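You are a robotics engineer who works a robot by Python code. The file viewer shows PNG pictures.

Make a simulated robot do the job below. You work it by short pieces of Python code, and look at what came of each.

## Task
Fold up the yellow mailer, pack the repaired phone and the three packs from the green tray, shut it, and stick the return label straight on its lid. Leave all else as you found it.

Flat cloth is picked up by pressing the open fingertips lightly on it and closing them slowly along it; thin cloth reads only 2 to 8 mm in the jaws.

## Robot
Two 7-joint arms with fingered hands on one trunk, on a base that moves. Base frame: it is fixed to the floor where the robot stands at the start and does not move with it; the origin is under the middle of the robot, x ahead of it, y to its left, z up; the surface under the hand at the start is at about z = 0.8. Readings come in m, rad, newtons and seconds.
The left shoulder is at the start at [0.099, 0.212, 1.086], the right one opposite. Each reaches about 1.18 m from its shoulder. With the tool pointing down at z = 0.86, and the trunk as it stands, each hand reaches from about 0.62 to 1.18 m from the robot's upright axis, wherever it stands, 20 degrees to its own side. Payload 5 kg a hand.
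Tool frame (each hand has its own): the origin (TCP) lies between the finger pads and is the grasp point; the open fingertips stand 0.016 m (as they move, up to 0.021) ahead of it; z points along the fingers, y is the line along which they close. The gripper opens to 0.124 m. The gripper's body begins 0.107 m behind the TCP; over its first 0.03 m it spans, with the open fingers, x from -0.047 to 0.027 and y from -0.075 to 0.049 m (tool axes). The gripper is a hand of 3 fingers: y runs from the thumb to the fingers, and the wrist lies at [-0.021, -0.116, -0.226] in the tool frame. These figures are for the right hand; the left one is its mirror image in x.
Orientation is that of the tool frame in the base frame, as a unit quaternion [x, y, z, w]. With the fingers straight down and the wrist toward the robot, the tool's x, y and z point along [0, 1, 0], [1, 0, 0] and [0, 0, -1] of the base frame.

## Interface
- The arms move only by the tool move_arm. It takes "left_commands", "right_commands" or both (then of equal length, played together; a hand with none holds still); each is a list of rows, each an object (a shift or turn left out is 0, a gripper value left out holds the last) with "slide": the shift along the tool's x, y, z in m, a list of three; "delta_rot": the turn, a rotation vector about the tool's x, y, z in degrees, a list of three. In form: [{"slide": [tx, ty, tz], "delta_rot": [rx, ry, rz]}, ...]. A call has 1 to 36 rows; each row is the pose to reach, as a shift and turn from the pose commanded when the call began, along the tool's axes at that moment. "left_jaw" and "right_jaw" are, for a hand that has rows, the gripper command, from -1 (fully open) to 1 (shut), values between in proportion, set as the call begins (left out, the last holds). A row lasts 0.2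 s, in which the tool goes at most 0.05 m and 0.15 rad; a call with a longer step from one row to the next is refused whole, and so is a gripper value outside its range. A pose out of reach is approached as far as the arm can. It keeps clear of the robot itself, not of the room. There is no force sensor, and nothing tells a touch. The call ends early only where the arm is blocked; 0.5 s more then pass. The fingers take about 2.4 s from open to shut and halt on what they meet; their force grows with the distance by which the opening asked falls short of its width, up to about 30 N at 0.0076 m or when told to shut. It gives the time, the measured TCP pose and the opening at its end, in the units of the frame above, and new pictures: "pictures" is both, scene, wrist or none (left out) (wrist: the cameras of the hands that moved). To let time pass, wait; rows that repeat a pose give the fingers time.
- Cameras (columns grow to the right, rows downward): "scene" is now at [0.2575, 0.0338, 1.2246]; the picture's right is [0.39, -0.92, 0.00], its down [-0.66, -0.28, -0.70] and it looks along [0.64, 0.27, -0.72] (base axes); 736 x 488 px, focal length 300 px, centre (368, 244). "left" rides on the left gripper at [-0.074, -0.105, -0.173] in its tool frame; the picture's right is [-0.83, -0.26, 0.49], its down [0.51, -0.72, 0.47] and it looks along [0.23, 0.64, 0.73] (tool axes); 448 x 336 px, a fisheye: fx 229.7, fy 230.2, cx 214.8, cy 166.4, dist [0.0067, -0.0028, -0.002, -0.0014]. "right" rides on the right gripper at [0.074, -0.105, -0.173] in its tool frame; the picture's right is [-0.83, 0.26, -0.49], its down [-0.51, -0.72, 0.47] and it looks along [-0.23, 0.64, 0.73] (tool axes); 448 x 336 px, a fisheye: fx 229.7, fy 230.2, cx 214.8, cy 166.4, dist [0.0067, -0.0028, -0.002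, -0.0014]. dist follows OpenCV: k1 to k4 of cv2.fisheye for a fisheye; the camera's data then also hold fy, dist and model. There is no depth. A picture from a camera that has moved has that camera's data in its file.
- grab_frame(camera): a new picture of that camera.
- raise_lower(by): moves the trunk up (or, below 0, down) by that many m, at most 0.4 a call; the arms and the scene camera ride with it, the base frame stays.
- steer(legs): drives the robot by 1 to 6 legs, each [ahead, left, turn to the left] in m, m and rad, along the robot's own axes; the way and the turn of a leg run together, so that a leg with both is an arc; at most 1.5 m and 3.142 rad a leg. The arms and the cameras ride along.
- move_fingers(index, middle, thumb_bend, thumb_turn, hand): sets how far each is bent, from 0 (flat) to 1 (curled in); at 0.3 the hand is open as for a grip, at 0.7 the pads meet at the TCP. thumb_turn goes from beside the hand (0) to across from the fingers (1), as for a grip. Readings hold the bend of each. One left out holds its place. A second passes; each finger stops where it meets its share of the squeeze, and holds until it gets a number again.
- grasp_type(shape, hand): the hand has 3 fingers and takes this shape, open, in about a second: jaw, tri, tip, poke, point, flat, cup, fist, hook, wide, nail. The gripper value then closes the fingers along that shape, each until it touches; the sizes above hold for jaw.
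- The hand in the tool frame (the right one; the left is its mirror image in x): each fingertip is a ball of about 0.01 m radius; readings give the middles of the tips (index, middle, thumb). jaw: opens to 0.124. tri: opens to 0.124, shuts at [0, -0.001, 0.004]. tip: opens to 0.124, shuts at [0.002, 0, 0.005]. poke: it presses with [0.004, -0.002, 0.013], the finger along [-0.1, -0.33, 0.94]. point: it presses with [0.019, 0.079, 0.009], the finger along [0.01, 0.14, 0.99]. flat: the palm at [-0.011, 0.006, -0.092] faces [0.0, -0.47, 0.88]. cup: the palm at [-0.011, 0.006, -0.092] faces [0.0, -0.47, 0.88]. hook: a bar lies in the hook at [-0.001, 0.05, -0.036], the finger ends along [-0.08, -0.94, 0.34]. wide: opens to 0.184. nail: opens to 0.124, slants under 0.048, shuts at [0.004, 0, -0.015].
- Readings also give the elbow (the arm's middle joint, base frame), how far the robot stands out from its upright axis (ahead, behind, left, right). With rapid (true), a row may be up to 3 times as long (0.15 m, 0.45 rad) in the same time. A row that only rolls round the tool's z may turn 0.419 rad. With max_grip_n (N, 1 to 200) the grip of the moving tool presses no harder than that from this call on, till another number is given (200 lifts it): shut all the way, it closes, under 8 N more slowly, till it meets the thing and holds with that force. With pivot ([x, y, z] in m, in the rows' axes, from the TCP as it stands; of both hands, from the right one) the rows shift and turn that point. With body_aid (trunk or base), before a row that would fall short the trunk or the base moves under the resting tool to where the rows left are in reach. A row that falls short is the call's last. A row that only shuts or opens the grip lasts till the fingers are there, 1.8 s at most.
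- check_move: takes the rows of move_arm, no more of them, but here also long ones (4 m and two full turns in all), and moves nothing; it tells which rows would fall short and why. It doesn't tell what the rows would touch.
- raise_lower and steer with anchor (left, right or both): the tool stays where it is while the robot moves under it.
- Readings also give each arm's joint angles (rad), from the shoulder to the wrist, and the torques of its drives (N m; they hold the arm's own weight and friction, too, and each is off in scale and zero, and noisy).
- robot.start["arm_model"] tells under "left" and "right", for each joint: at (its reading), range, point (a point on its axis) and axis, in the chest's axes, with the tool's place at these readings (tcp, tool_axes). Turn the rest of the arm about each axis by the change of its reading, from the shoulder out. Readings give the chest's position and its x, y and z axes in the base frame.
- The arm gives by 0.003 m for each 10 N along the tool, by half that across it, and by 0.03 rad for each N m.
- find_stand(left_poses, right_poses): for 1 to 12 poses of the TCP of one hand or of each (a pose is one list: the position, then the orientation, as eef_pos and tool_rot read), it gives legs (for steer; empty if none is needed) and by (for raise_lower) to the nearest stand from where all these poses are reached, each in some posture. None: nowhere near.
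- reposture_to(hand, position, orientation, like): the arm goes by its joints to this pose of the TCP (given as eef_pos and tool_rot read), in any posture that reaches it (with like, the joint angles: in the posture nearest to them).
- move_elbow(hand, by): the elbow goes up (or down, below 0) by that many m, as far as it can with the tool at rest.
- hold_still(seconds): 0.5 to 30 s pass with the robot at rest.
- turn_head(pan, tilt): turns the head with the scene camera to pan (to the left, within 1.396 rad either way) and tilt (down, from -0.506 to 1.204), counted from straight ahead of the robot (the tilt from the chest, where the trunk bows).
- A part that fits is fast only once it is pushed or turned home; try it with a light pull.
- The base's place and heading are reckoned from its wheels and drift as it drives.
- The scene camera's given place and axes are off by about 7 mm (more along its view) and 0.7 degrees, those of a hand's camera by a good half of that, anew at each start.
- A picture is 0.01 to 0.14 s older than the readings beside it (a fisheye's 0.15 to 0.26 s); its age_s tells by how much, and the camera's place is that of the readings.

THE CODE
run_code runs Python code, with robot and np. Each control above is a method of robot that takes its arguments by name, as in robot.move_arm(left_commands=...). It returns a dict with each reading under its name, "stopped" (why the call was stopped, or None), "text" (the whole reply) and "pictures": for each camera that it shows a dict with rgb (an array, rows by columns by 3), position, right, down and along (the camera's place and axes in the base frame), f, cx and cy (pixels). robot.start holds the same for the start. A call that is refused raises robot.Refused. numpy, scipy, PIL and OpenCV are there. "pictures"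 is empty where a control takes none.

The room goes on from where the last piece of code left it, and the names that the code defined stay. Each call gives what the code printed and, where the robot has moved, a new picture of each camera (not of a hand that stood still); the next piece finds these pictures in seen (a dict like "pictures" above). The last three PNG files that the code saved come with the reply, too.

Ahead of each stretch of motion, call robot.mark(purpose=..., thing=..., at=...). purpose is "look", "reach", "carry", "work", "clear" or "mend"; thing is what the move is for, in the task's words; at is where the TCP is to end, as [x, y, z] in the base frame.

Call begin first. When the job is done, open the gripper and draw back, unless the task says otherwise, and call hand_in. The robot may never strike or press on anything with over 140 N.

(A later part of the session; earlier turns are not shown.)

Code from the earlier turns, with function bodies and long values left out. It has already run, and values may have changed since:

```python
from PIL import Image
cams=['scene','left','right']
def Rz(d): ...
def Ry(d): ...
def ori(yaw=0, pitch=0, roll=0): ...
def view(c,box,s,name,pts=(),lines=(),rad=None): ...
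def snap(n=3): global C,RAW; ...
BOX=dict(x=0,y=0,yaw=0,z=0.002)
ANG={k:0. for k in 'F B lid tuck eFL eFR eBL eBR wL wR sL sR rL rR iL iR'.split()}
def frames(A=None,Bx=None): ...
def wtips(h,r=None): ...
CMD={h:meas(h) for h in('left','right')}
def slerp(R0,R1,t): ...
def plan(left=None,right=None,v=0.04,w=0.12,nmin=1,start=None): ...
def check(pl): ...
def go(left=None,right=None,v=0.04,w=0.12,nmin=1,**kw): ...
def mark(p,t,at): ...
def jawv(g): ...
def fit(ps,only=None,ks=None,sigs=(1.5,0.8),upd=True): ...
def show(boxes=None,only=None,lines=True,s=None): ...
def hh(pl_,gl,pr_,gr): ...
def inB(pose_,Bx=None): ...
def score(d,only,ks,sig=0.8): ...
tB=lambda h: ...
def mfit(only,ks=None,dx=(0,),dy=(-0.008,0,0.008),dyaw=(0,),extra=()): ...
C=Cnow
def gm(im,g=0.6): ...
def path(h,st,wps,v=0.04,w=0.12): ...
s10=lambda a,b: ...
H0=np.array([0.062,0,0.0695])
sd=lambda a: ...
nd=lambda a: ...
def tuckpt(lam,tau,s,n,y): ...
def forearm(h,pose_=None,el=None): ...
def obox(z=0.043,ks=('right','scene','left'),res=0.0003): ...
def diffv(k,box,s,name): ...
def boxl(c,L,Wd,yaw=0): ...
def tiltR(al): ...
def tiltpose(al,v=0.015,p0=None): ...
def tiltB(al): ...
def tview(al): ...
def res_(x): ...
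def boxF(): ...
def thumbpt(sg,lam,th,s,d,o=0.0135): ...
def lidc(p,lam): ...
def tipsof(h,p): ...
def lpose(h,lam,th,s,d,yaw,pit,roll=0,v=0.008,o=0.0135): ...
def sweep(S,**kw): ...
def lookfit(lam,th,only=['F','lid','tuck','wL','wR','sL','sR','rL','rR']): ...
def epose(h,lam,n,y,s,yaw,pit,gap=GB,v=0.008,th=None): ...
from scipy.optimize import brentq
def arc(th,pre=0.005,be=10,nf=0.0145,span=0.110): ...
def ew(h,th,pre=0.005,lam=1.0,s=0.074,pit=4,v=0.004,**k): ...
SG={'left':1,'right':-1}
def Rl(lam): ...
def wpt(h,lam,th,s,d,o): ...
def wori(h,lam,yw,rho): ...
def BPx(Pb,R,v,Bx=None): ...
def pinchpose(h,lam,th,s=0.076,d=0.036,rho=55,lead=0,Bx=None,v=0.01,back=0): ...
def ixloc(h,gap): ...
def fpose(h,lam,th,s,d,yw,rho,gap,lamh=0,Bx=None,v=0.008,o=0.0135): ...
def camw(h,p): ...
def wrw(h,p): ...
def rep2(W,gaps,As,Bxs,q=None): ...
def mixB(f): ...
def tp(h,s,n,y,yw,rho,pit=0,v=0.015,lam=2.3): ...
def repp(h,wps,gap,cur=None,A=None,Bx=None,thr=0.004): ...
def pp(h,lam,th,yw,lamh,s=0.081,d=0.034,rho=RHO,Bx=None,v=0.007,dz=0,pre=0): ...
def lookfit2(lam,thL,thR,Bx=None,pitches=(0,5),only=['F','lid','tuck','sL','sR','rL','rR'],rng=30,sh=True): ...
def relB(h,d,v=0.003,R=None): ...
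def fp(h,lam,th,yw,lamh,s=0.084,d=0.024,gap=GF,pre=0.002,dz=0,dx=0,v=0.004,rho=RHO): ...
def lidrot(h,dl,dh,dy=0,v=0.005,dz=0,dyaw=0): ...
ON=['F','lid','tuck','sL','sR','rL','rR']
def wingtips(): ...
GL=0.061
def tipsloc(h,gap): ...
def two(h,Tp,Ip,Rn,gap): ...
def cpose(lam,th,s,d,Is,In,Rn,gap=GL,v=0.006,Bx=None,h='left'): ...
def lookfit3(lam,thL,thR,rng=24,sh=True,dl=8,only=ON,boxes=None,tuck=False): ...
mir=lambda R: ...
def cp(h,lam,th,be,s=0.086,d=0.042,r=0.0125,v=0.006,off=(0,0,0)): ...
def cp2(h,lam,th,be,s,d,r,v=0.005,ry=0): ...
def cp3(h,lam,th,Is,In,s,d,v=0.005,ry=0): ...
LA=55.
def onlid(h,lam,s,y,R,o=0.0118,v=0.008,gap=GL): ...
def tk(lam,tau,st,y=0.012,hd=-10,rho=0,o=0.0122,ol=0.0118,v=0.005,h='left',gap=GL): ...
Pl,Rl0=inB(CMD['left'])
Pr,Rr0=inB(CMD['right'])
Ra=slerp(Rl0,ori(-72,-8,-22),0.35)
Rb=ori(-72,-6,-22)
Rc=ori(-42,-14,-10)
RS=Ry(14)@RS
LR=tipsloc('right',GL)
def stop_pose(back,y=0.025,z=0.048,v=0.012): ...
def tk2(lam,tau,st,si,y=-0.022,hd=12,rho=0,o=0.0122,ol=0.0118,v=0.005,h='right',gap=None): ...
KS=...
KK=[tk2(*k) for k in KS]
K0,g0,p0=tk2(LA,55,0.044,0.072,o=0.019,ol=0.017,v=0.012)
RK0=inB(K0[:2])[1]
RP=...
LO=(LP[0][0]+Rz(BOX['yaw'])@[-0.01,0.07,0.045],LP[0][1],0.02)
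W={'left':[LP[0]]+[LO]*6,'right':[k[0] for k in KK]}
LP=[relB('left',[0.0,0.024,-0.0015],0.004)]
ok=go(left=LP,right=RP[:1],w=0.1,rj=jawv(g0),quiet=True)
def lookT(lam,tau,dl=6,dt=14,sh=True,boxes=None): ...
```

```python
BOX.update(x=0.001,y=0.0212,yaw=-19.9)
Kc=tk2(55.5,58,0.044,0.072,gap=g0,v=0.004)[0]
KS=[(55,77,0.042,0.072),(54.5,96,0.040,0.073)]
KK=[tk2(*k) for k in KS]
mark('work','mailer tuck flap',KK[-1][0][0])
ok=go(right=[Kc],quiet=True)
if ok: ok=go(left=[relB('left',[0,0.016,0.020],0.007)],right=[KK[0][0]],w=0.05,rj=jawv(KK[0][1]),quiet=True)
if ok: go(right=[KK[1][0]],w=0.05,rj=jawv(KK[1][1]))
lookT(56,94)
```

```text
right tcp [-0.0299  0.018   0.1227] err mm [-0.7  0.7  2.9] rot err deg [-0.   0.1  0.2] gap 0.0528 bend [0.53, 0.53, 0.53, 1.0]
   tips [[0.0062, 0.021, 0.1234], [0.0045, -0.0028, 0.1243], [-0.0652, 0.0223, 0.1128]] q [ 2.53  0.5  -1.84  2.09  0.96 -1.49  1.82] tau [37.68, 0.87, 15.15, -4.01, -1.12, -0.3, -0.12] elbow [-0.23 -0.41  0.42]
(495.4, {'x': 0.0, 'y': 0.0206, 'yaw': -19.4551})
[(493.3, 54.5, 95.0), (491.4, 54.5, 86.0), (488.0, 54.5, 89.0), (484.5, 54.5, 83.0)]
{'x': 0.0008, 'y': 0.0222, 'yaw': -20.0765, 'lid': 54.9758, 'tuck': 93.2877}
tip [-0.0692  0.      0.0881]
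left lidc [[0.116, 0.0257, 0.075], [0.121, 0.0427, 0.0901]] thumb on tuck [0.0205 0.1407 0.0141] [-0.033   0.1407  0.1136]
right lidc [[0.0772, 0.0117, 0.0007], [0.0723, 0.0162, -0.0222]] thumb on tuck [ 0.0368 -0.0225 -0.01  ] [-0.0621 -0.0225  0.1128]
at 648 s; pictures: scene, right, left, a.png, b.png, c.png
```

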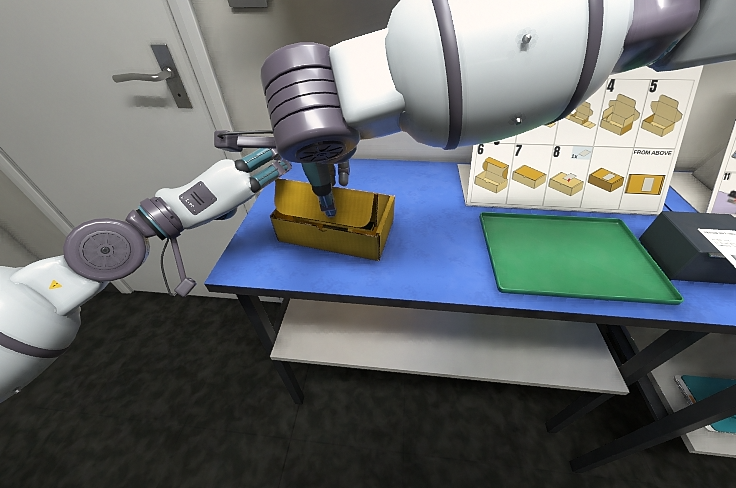

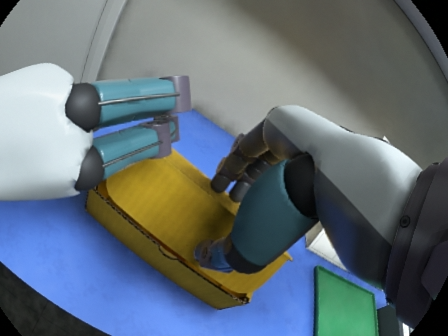

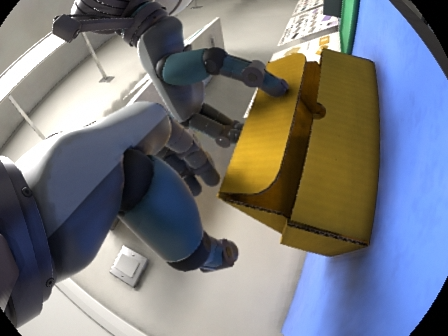

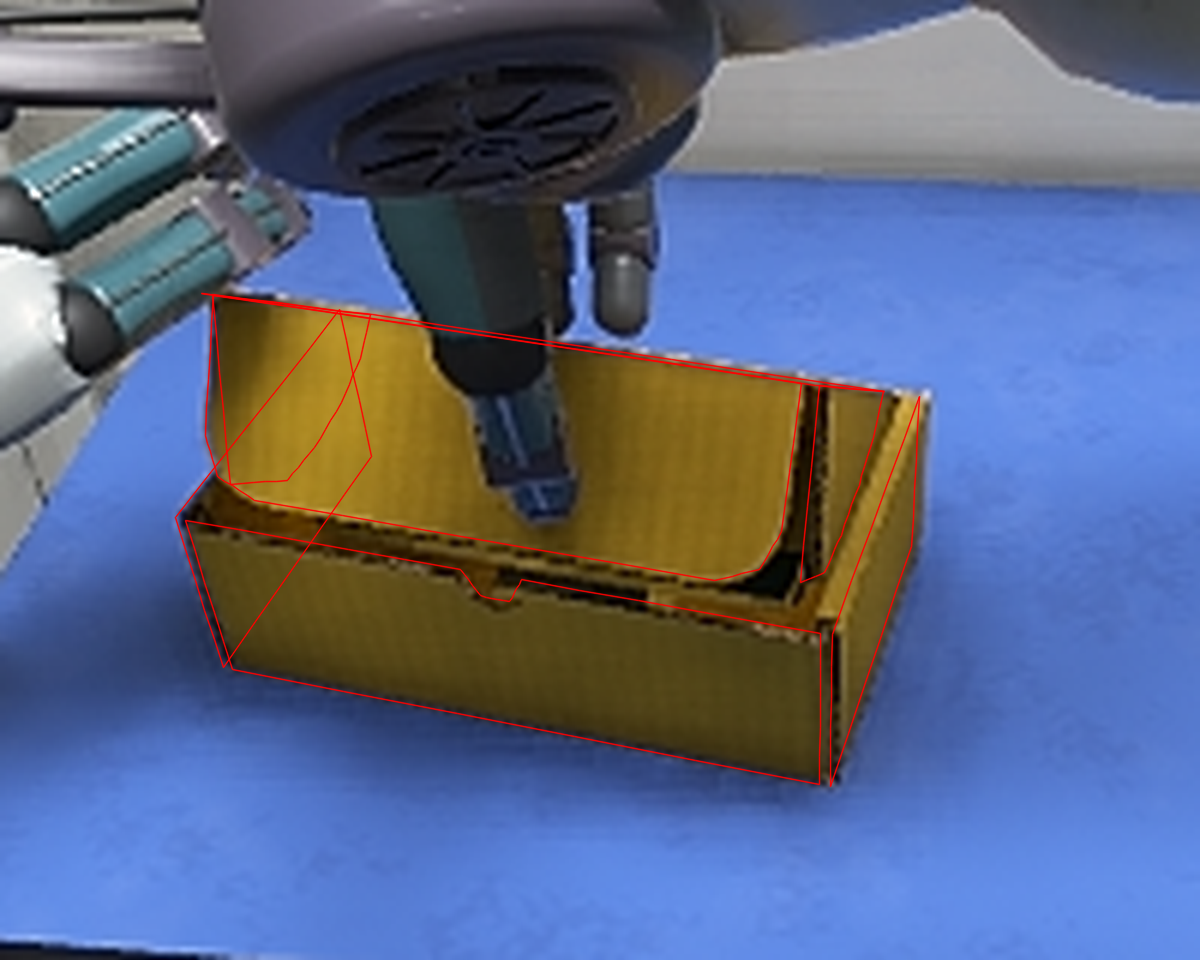

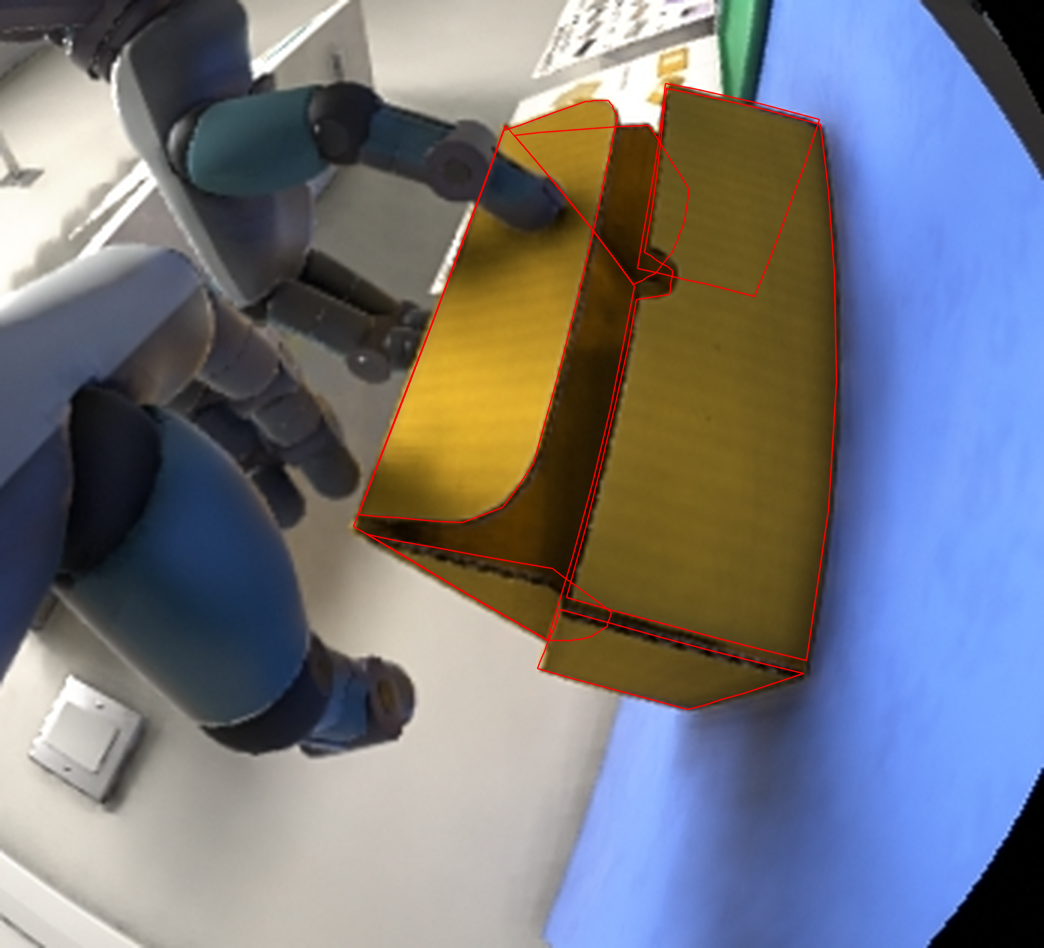

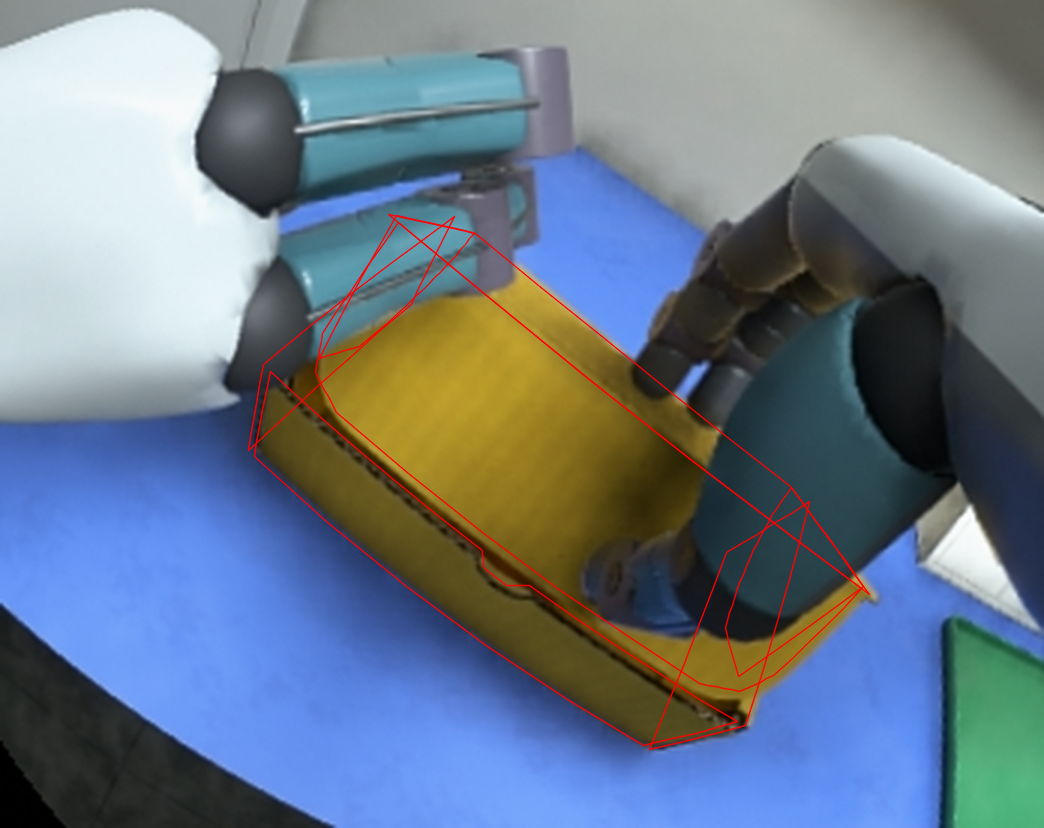

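```python
BOX.update(x=0.0005,y=0.0212,yaw=-19.9)
GK=0.046
K3=tk2(54.5,117,0.038,0.074,gap=GK,v=0.004)[0]
K4=tk2(59,116,0.037,0.076,gap=GK,v=0.003)[0]
ok=go(right=[K3],w=0.05,rj=jawv(0.0485),quiet=True)
if ok: go(right=[K4],w=0.05)
lookT(59,113,dl=4.5,dt=9)
```

```text
right tcp [-0.0292  0.0153  0.1126] err mm [-0.7  0.2  2.3] rot err deg [ 0.3 -0.   0.1] gap 0.0483 bend [0.55, 0.54, 0.54, 1.0]
   tips [[0.0045, 0.02, 0.1199], [0.002, -0.0051, 0.1197], [-0.0604, 0.0198, 0.0972]] q [ 2.52  0.47 -1.92  2.17  0.72 -1.57  1.96] tau [38.4, 1.23, 15.18, -3.64, -1.21, -0.67, -0.14] elbow [-0.22 -0.4   0.41]
(597.7, {'x': 0.0059, 'y': 0.0181, 'yaw': -18.5838})
[(445.8, 60.5, 104.0), (432.6, 59.0, 113.0), (431.8, 59.0, 119.0), (431.4, 59.0, 116.0)]
{'x': 0.0067, 'y': 0.0194, 'yaw': -18.9791, 'lid': 59.8932, 'tuck': 105.3005}
tip [-0.0587  0.      0.0717]
left lidc [[0.1175, 0.033, 0.0762], [0.1208, 0.0505, 0.0911]] thumb on tuck [0.0152 0.1421 0.0071] [-0.0366  0.1421  0.1135]
right lidc [[0.0809, 0.0113, -0.0002], [0.0757, 0.0141, -0.0247]] thumb on tuck [ 0.038  -0.0214 -0.0146] [-0.0636 -0.0214  0.0972]
at 651 s; pictures: scene, right, a.png, b.png, c.png
```

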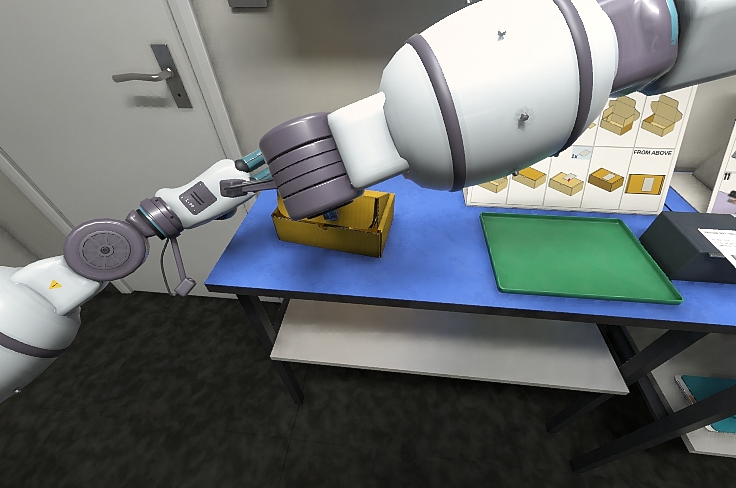

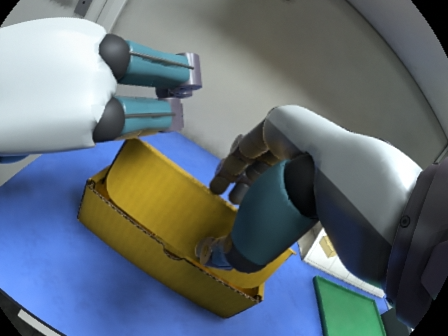

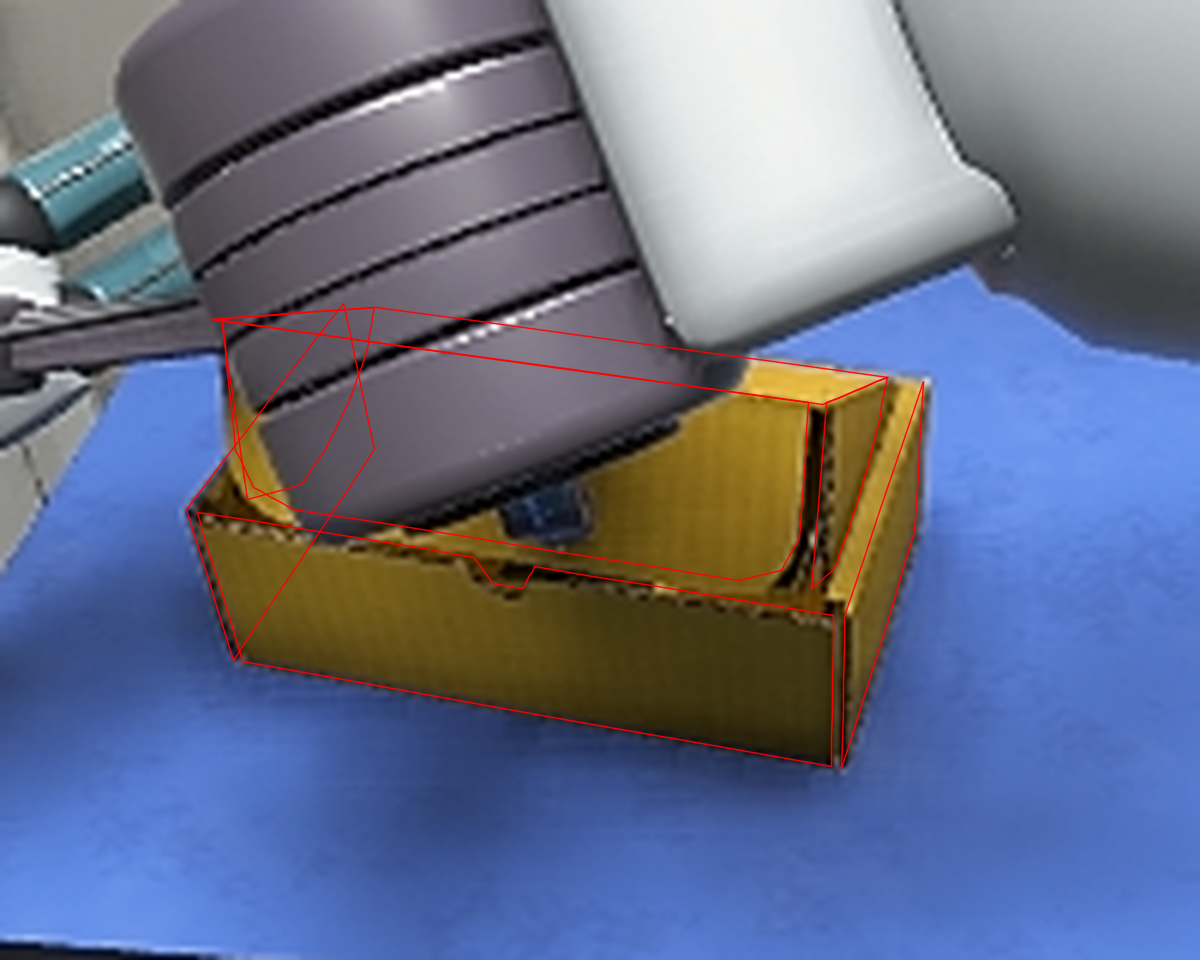

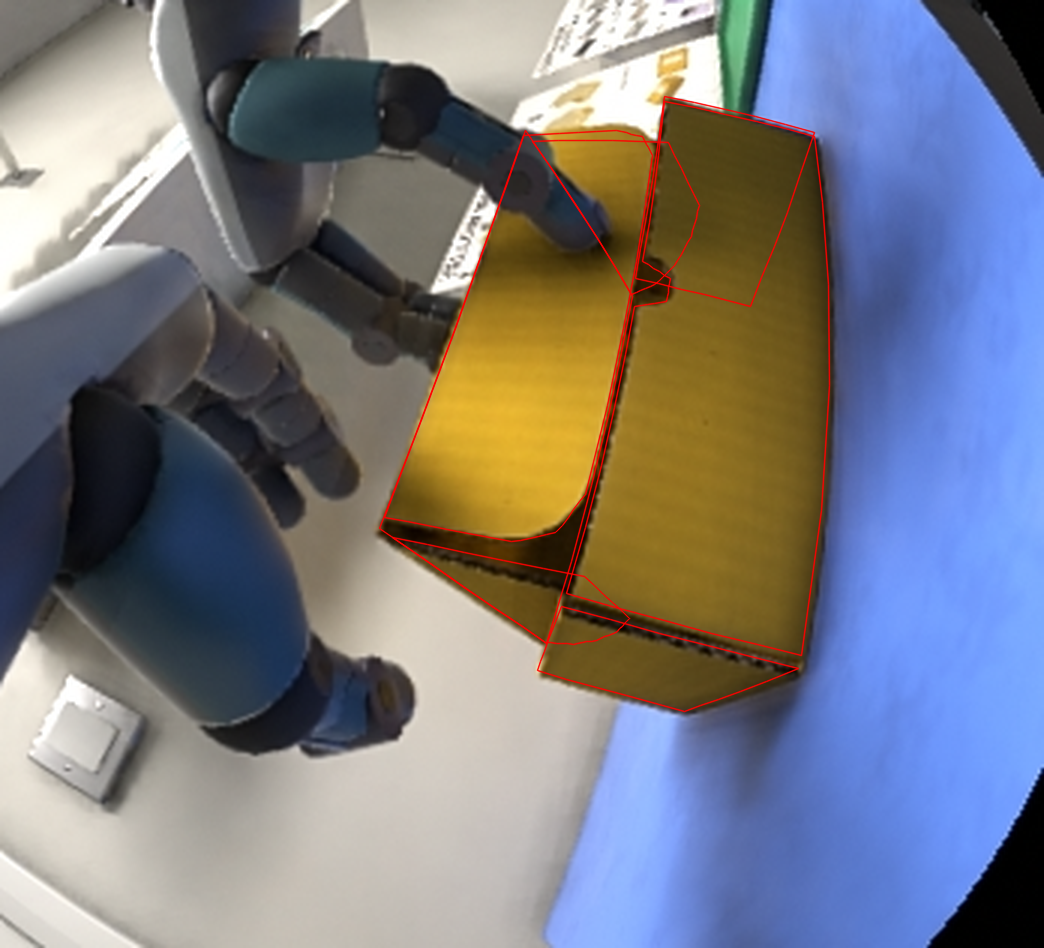

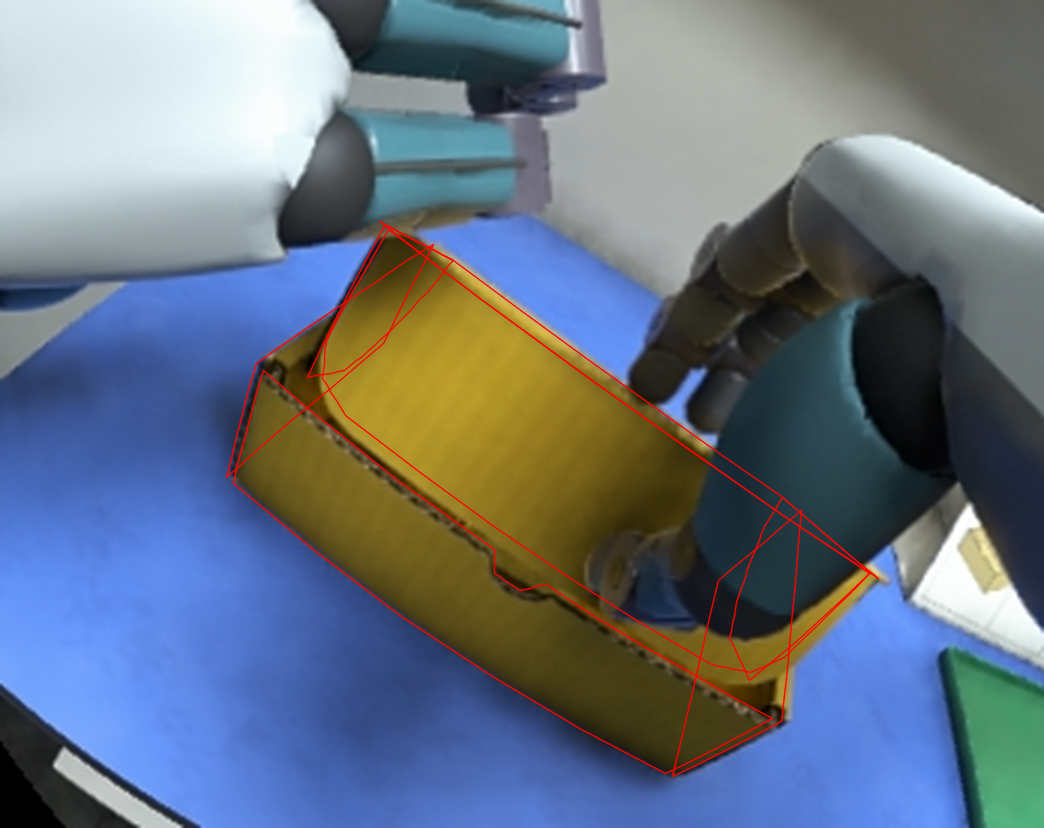

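```python
snap(6)
print(fit(['x','y','yaw'],['F','sL','sR','rL','rR'],None,sigs=(1.2,0.8),upd=False))
for k in cams: print(k,[(t,round(float(score({'tuck':t},['tuck'],[k],0.7)))) for t in range(94,112,2)])
def zoom(k,b,s,name): 
    Image.fromarray(gm(view(C[k],b,s,None),0.7)).save(name)
zoom('scene',(320,195,400,245),16,'a.png'); zoom('left',(255,45,345,250),7,'b.png'); zoom('right',(75,165,275,310),7,'c.png')
```

```text
{'x': 0.0057, 'y': 0.0186, 'yaw': -18.514}
scene [(94, 58), (96, 56), (98, 50), (100, 46), (102, 44), (104, 44), (106, 43), (108, 43), (110, 43)]
left [(94, 35), (96, 37), (98, 43), (100, 50), (102, 56), (104, 68), (106, 73), (108, 72), (110, 68)]
right [(94, 36), (96, 37), (98, 38), (100, 27), (102, 22), (104, 20), (106, 18), (108, 16), (110, 15)]
at 651 s; pictures: a.png, b.png, c.png
```

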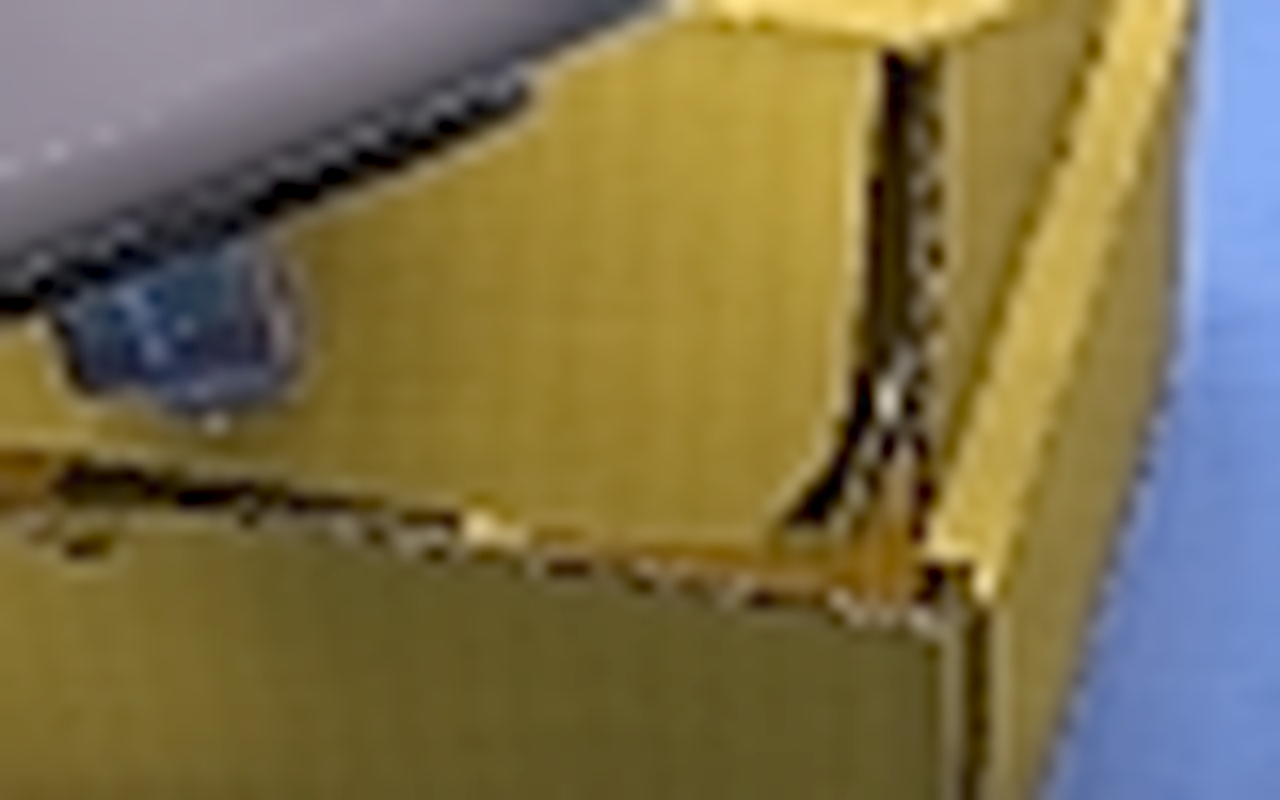

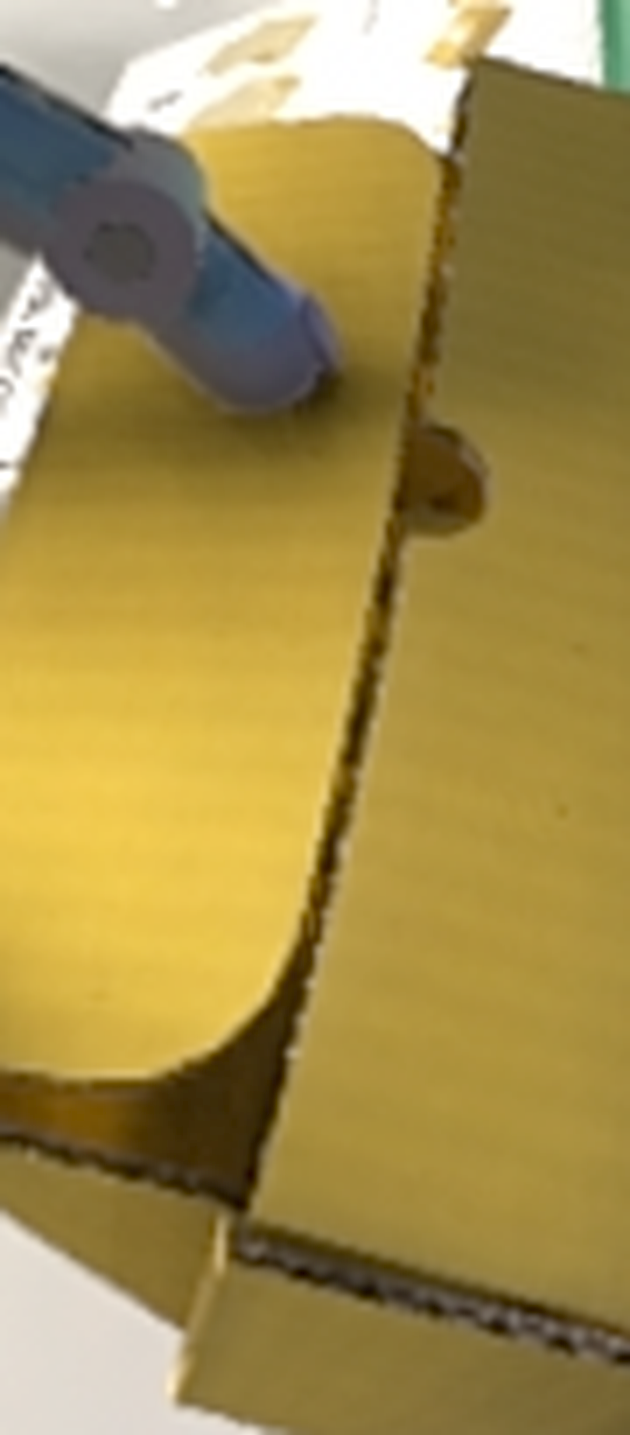

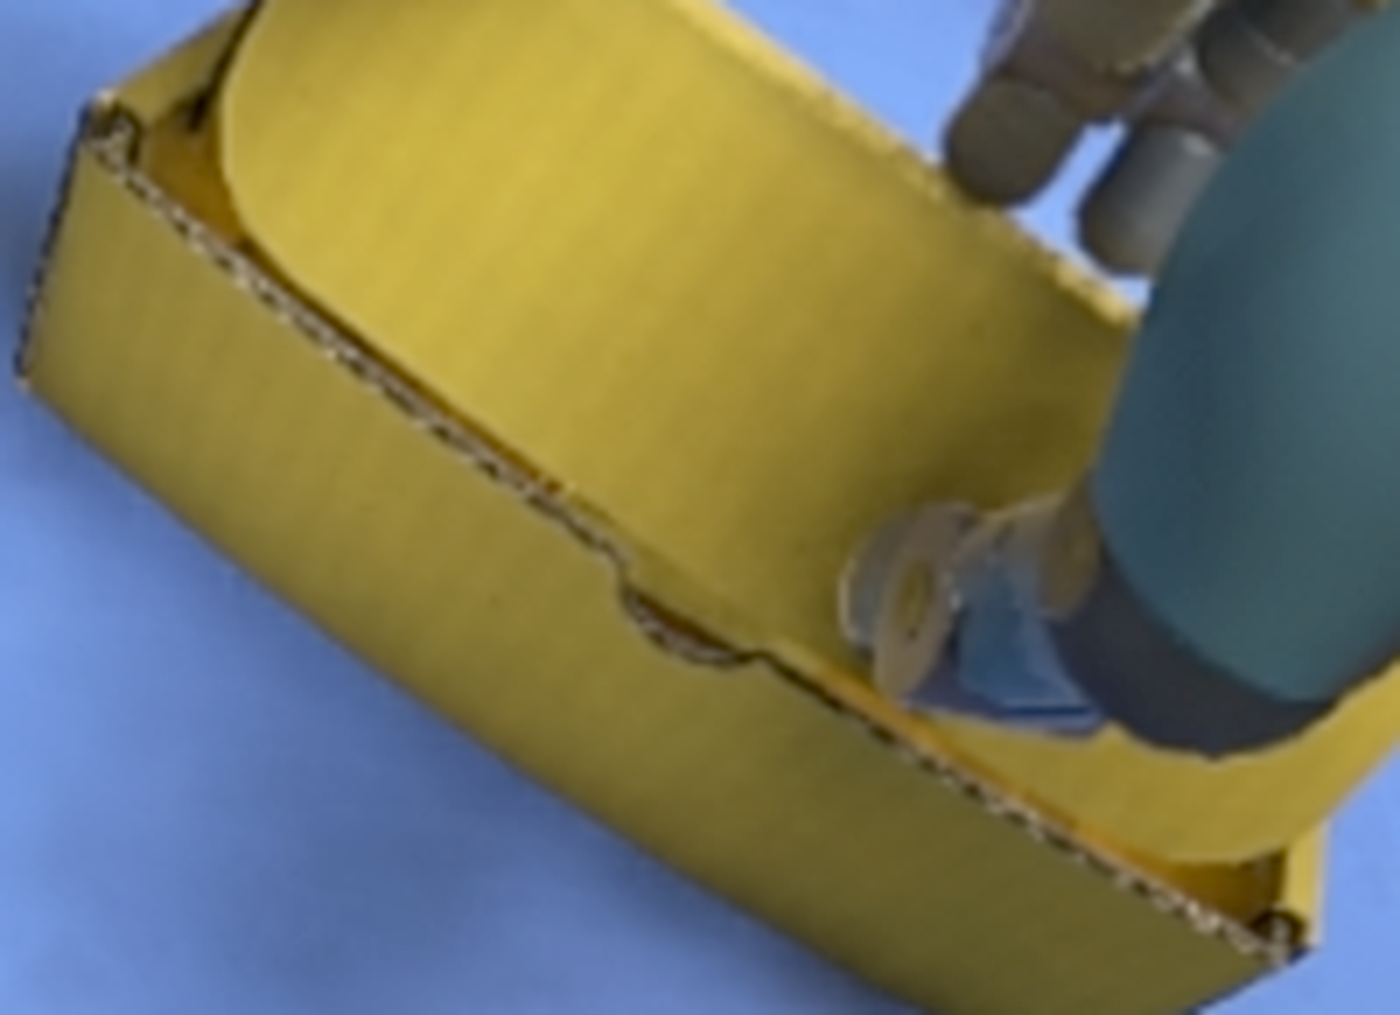

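```python
BOX.update(x=0.0062,y=0.019,yaw=-18.7)
go(right=[relB('right',[0.0005,0,0.001])],rj=jawv(0.039),nmin=2)
lookT(61,114,dl=3,dt=9,sh=False)
zoom('scene',(265,185,405,265),9,'a.png'); zoom('left',(215,35,365,260),5,'b.png'); zoom('right',(65,125,305,320),6,'c.png')
```

```text
right tcp [-0.0289  0.0152  0.1125] err mm [-0.8  0.4  1.2] rot err deg [0.1 0.  0.1] gap 0.0451 bend [0.56, 0.56, 0.55, 1.0]
   tips [[0.004, 0.0187, 0.1203], [-0.0003, -0.0045, 0.1188], [-0.0583, 0.0193, 0.0978]] q [ 2.52  0.47 -1.92  2.17  0.72 -1.57  1.96] tau [37.75, 0.88, 15.92, -3.78, -1.43, -0.56, -0.16] elbow [-0.22 -0.4   0.41]
(600.5, {'x': 0.0064, 'y': 0.0184, 'yaw': -18.5332})
[(458.6, 59.5, 111.0), (456.9, 59.5, 114.0), (451.9, 59.5, 108.0), (450.8, 59.5, 117.0)]
{'x': 0.007, 'y': 0.0194, 'yaw': -19.2311, 'lid': 59.5687, 'tuck': 112.1998}
tip [-0.0517  0.      0.0706]
left lidc [[0.1181, 0.032, 0.076], [0.1216, 0.0494, 0.0909]] thumb on tuck [0.0167 0.1418 0.0043] [-0.0374  0.1418  0.1134]
right lidc [[0.0814, 0.0111, -0.0017], [0.0776, 0.0116, -0.0249]] thumb on tuck [ 0.0359 -0.0216 -0.0172] [-0.0616 -0.0216  0.0978]
at 652 s; pictures: scene, right, a.png, b.png, c.png
```

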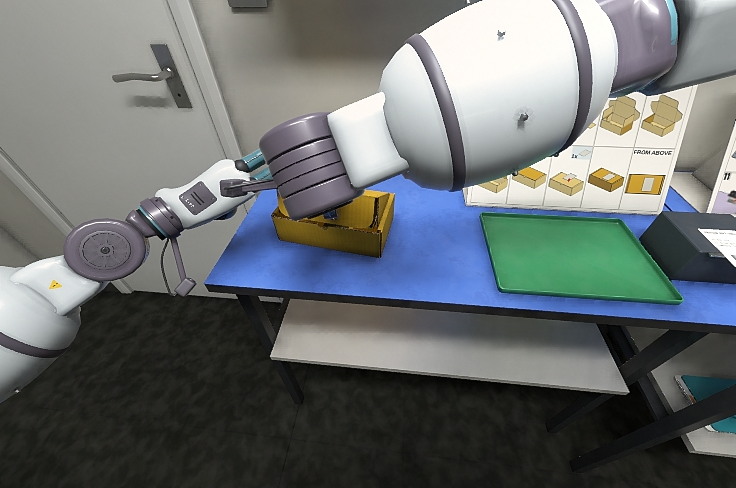

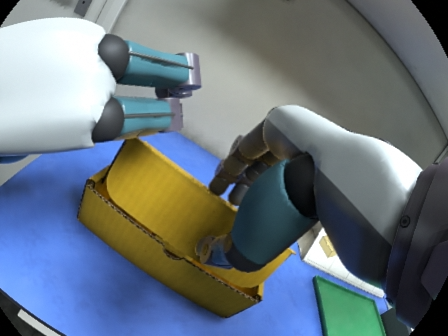

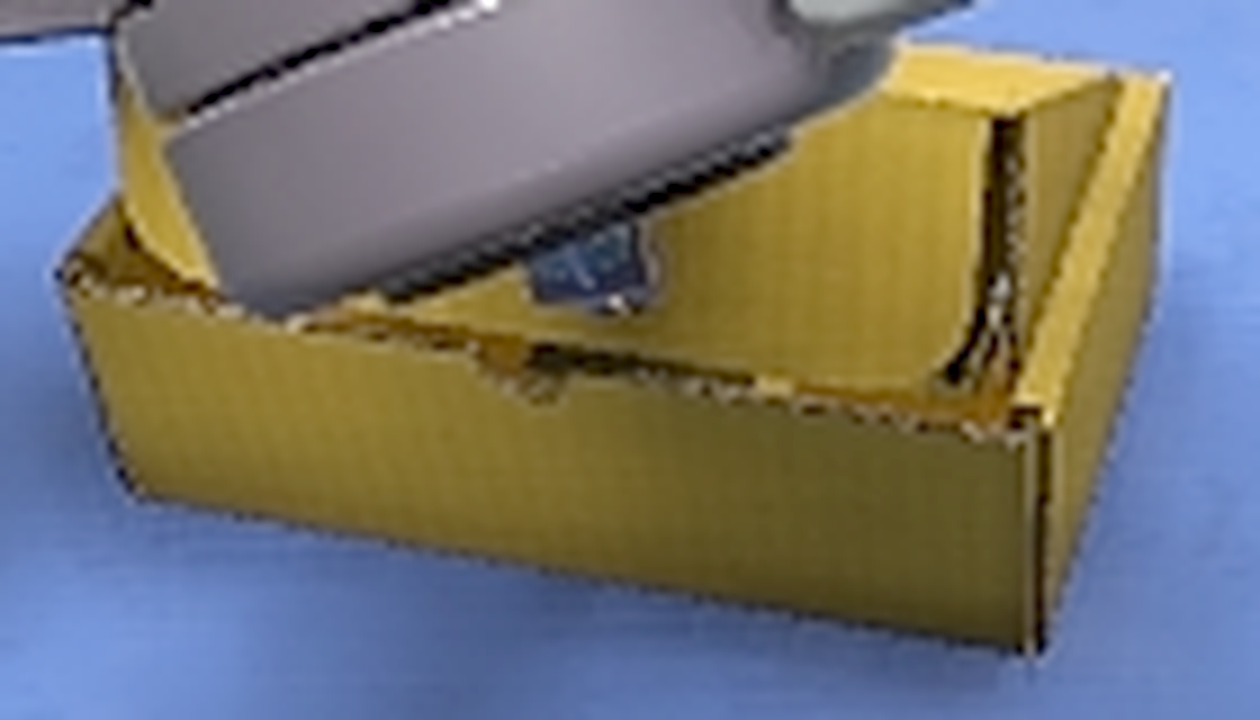

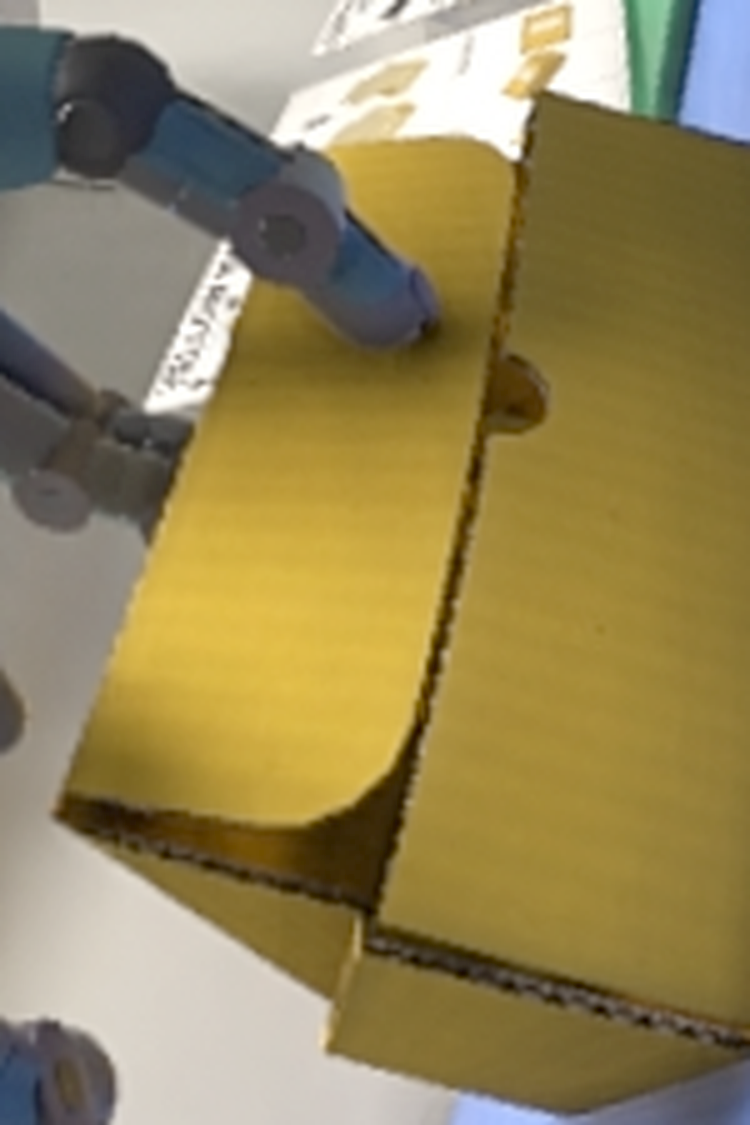

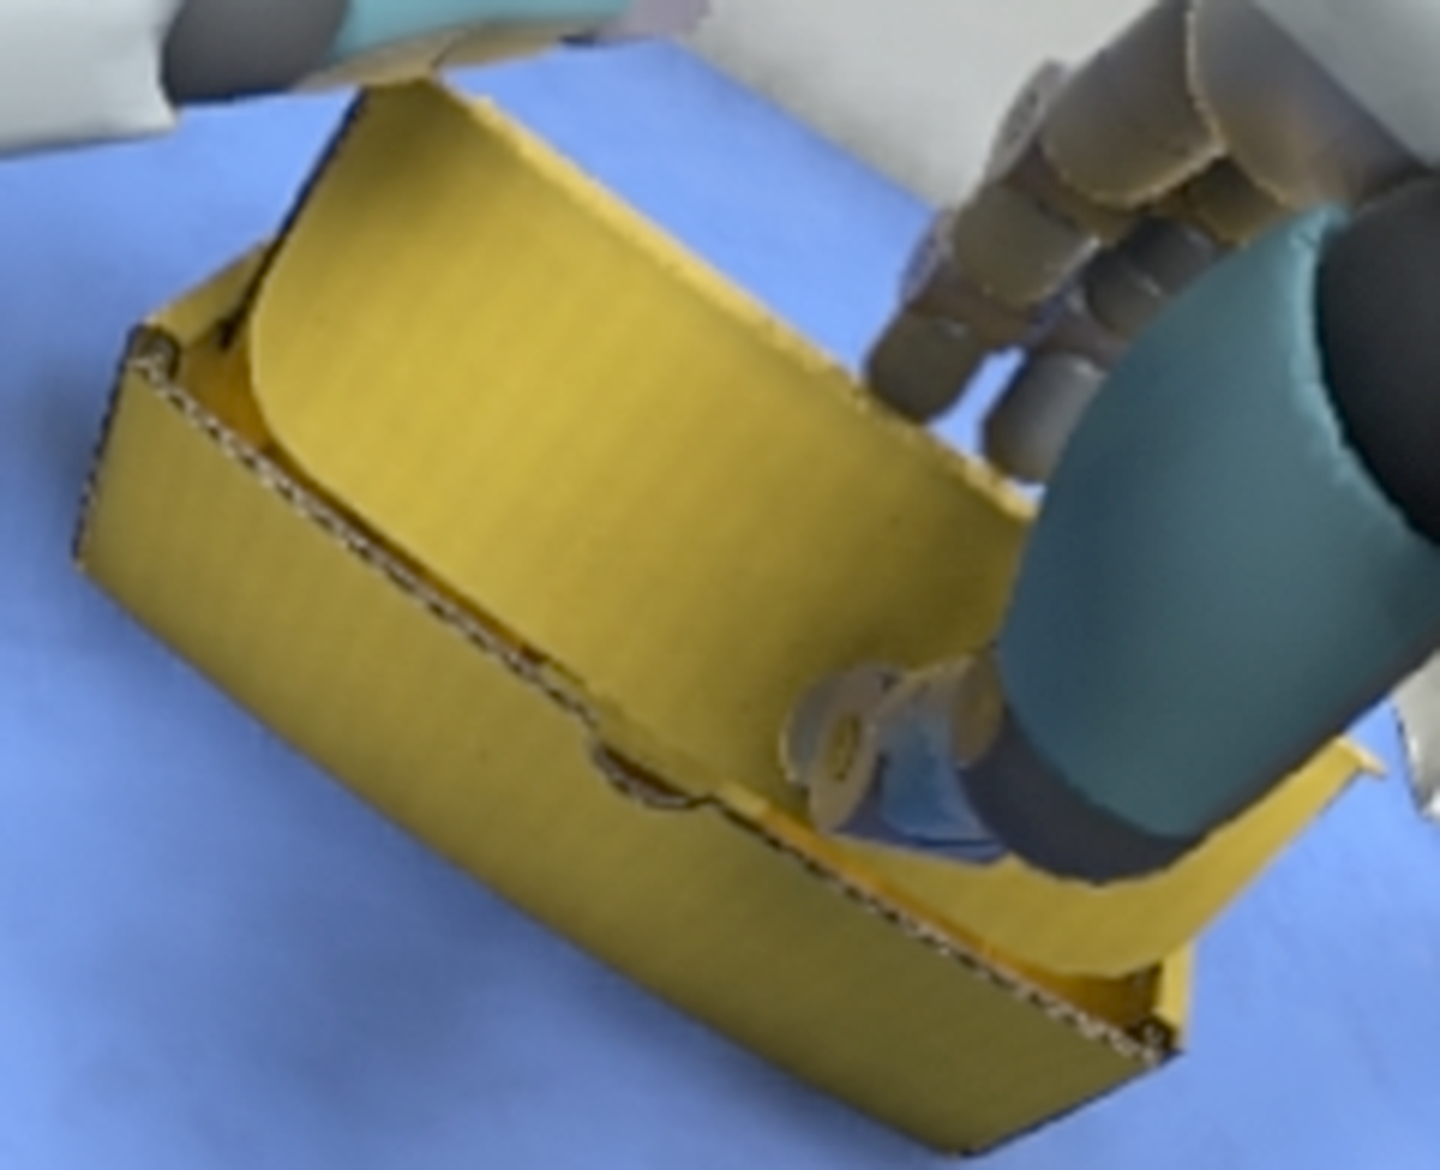

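```python
BOX.update(x=0.0066,y=0.019,yaw=-18.8)
PK,RK=inB(CMD['right'])
def rot_h(dl,dx=0,dz=0,v=0.002): return BPx(H0+Rl(dl)@(PK-H0)+[dx,0,dz],Rl(dl)@RK,v)
mark('work','mailer tuck flap',rot_h(7)[0])
go(right=[rot_h(1.5,0.0012),rot_h(4.5,0.0015)],w=0.02)
lookT(63,108,dl=4.5,dt=6,sh=False)
zoom('scene',(265,185,405,265),9,'a.png'); zoom('left',(215,35,365,260),5,'b.png'); zoom('right',(65,125,305,320),6,'c.png')
```

```text
right tcp [-0.0304  0.0156  0.1067] err mm [-0.9  0.2  2.9] rot err deg [ 0.2 -0.1  0.1] gap 0.0443 bend [0.56, 0.56, 0.55, 1.0]
   tips [[0.0006, 0.0204, 0.115], [-0.0023, -0.0039, 0.1156], [-0.058, 0.0195, 0.0902]] q [ 2.52  0.44 -1.96  2.2   0.64 -1.62  2.  ] tau [37.39, 0.47, 15.04, -3.17, -1.05, -0.62, -0.05] elbow [-0.22 -0.39  0.41]
(526.2, {'x': 0.0057, 'y': 0.0185, 'yaw': -18.3053})
[(392.2, 63.0, 102.0), (385.9, 63.0, 105.0), (375.9, 63.0, 108.0), (375.9, 61.5, 102.0)]
{'x': 0.0066, 'y': 0.0192, 'yaw': -19.3559, 'lid': 62.6066, 'tuck': 103.3691}
tip [-0.0607  0.      0.0665]
left lidc [[0.1164, 0.0385, 0.0761], [0.1189, 0.0561, 0.091]] thumb on tuck [0.0099 0.1419 0.0074] [-0.0376  0.1419  0.1137]
right lidc [[0.0813, 0.0091, -0.0009], [0.077, 0.012, -0.0248]] thumb on tuck [ 0.0386 -0.0212 -0.0095] [-0.061  -0.0212  0.0902]
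at 653 s; pictures: scene, right, a.png, b.png, c.png
```

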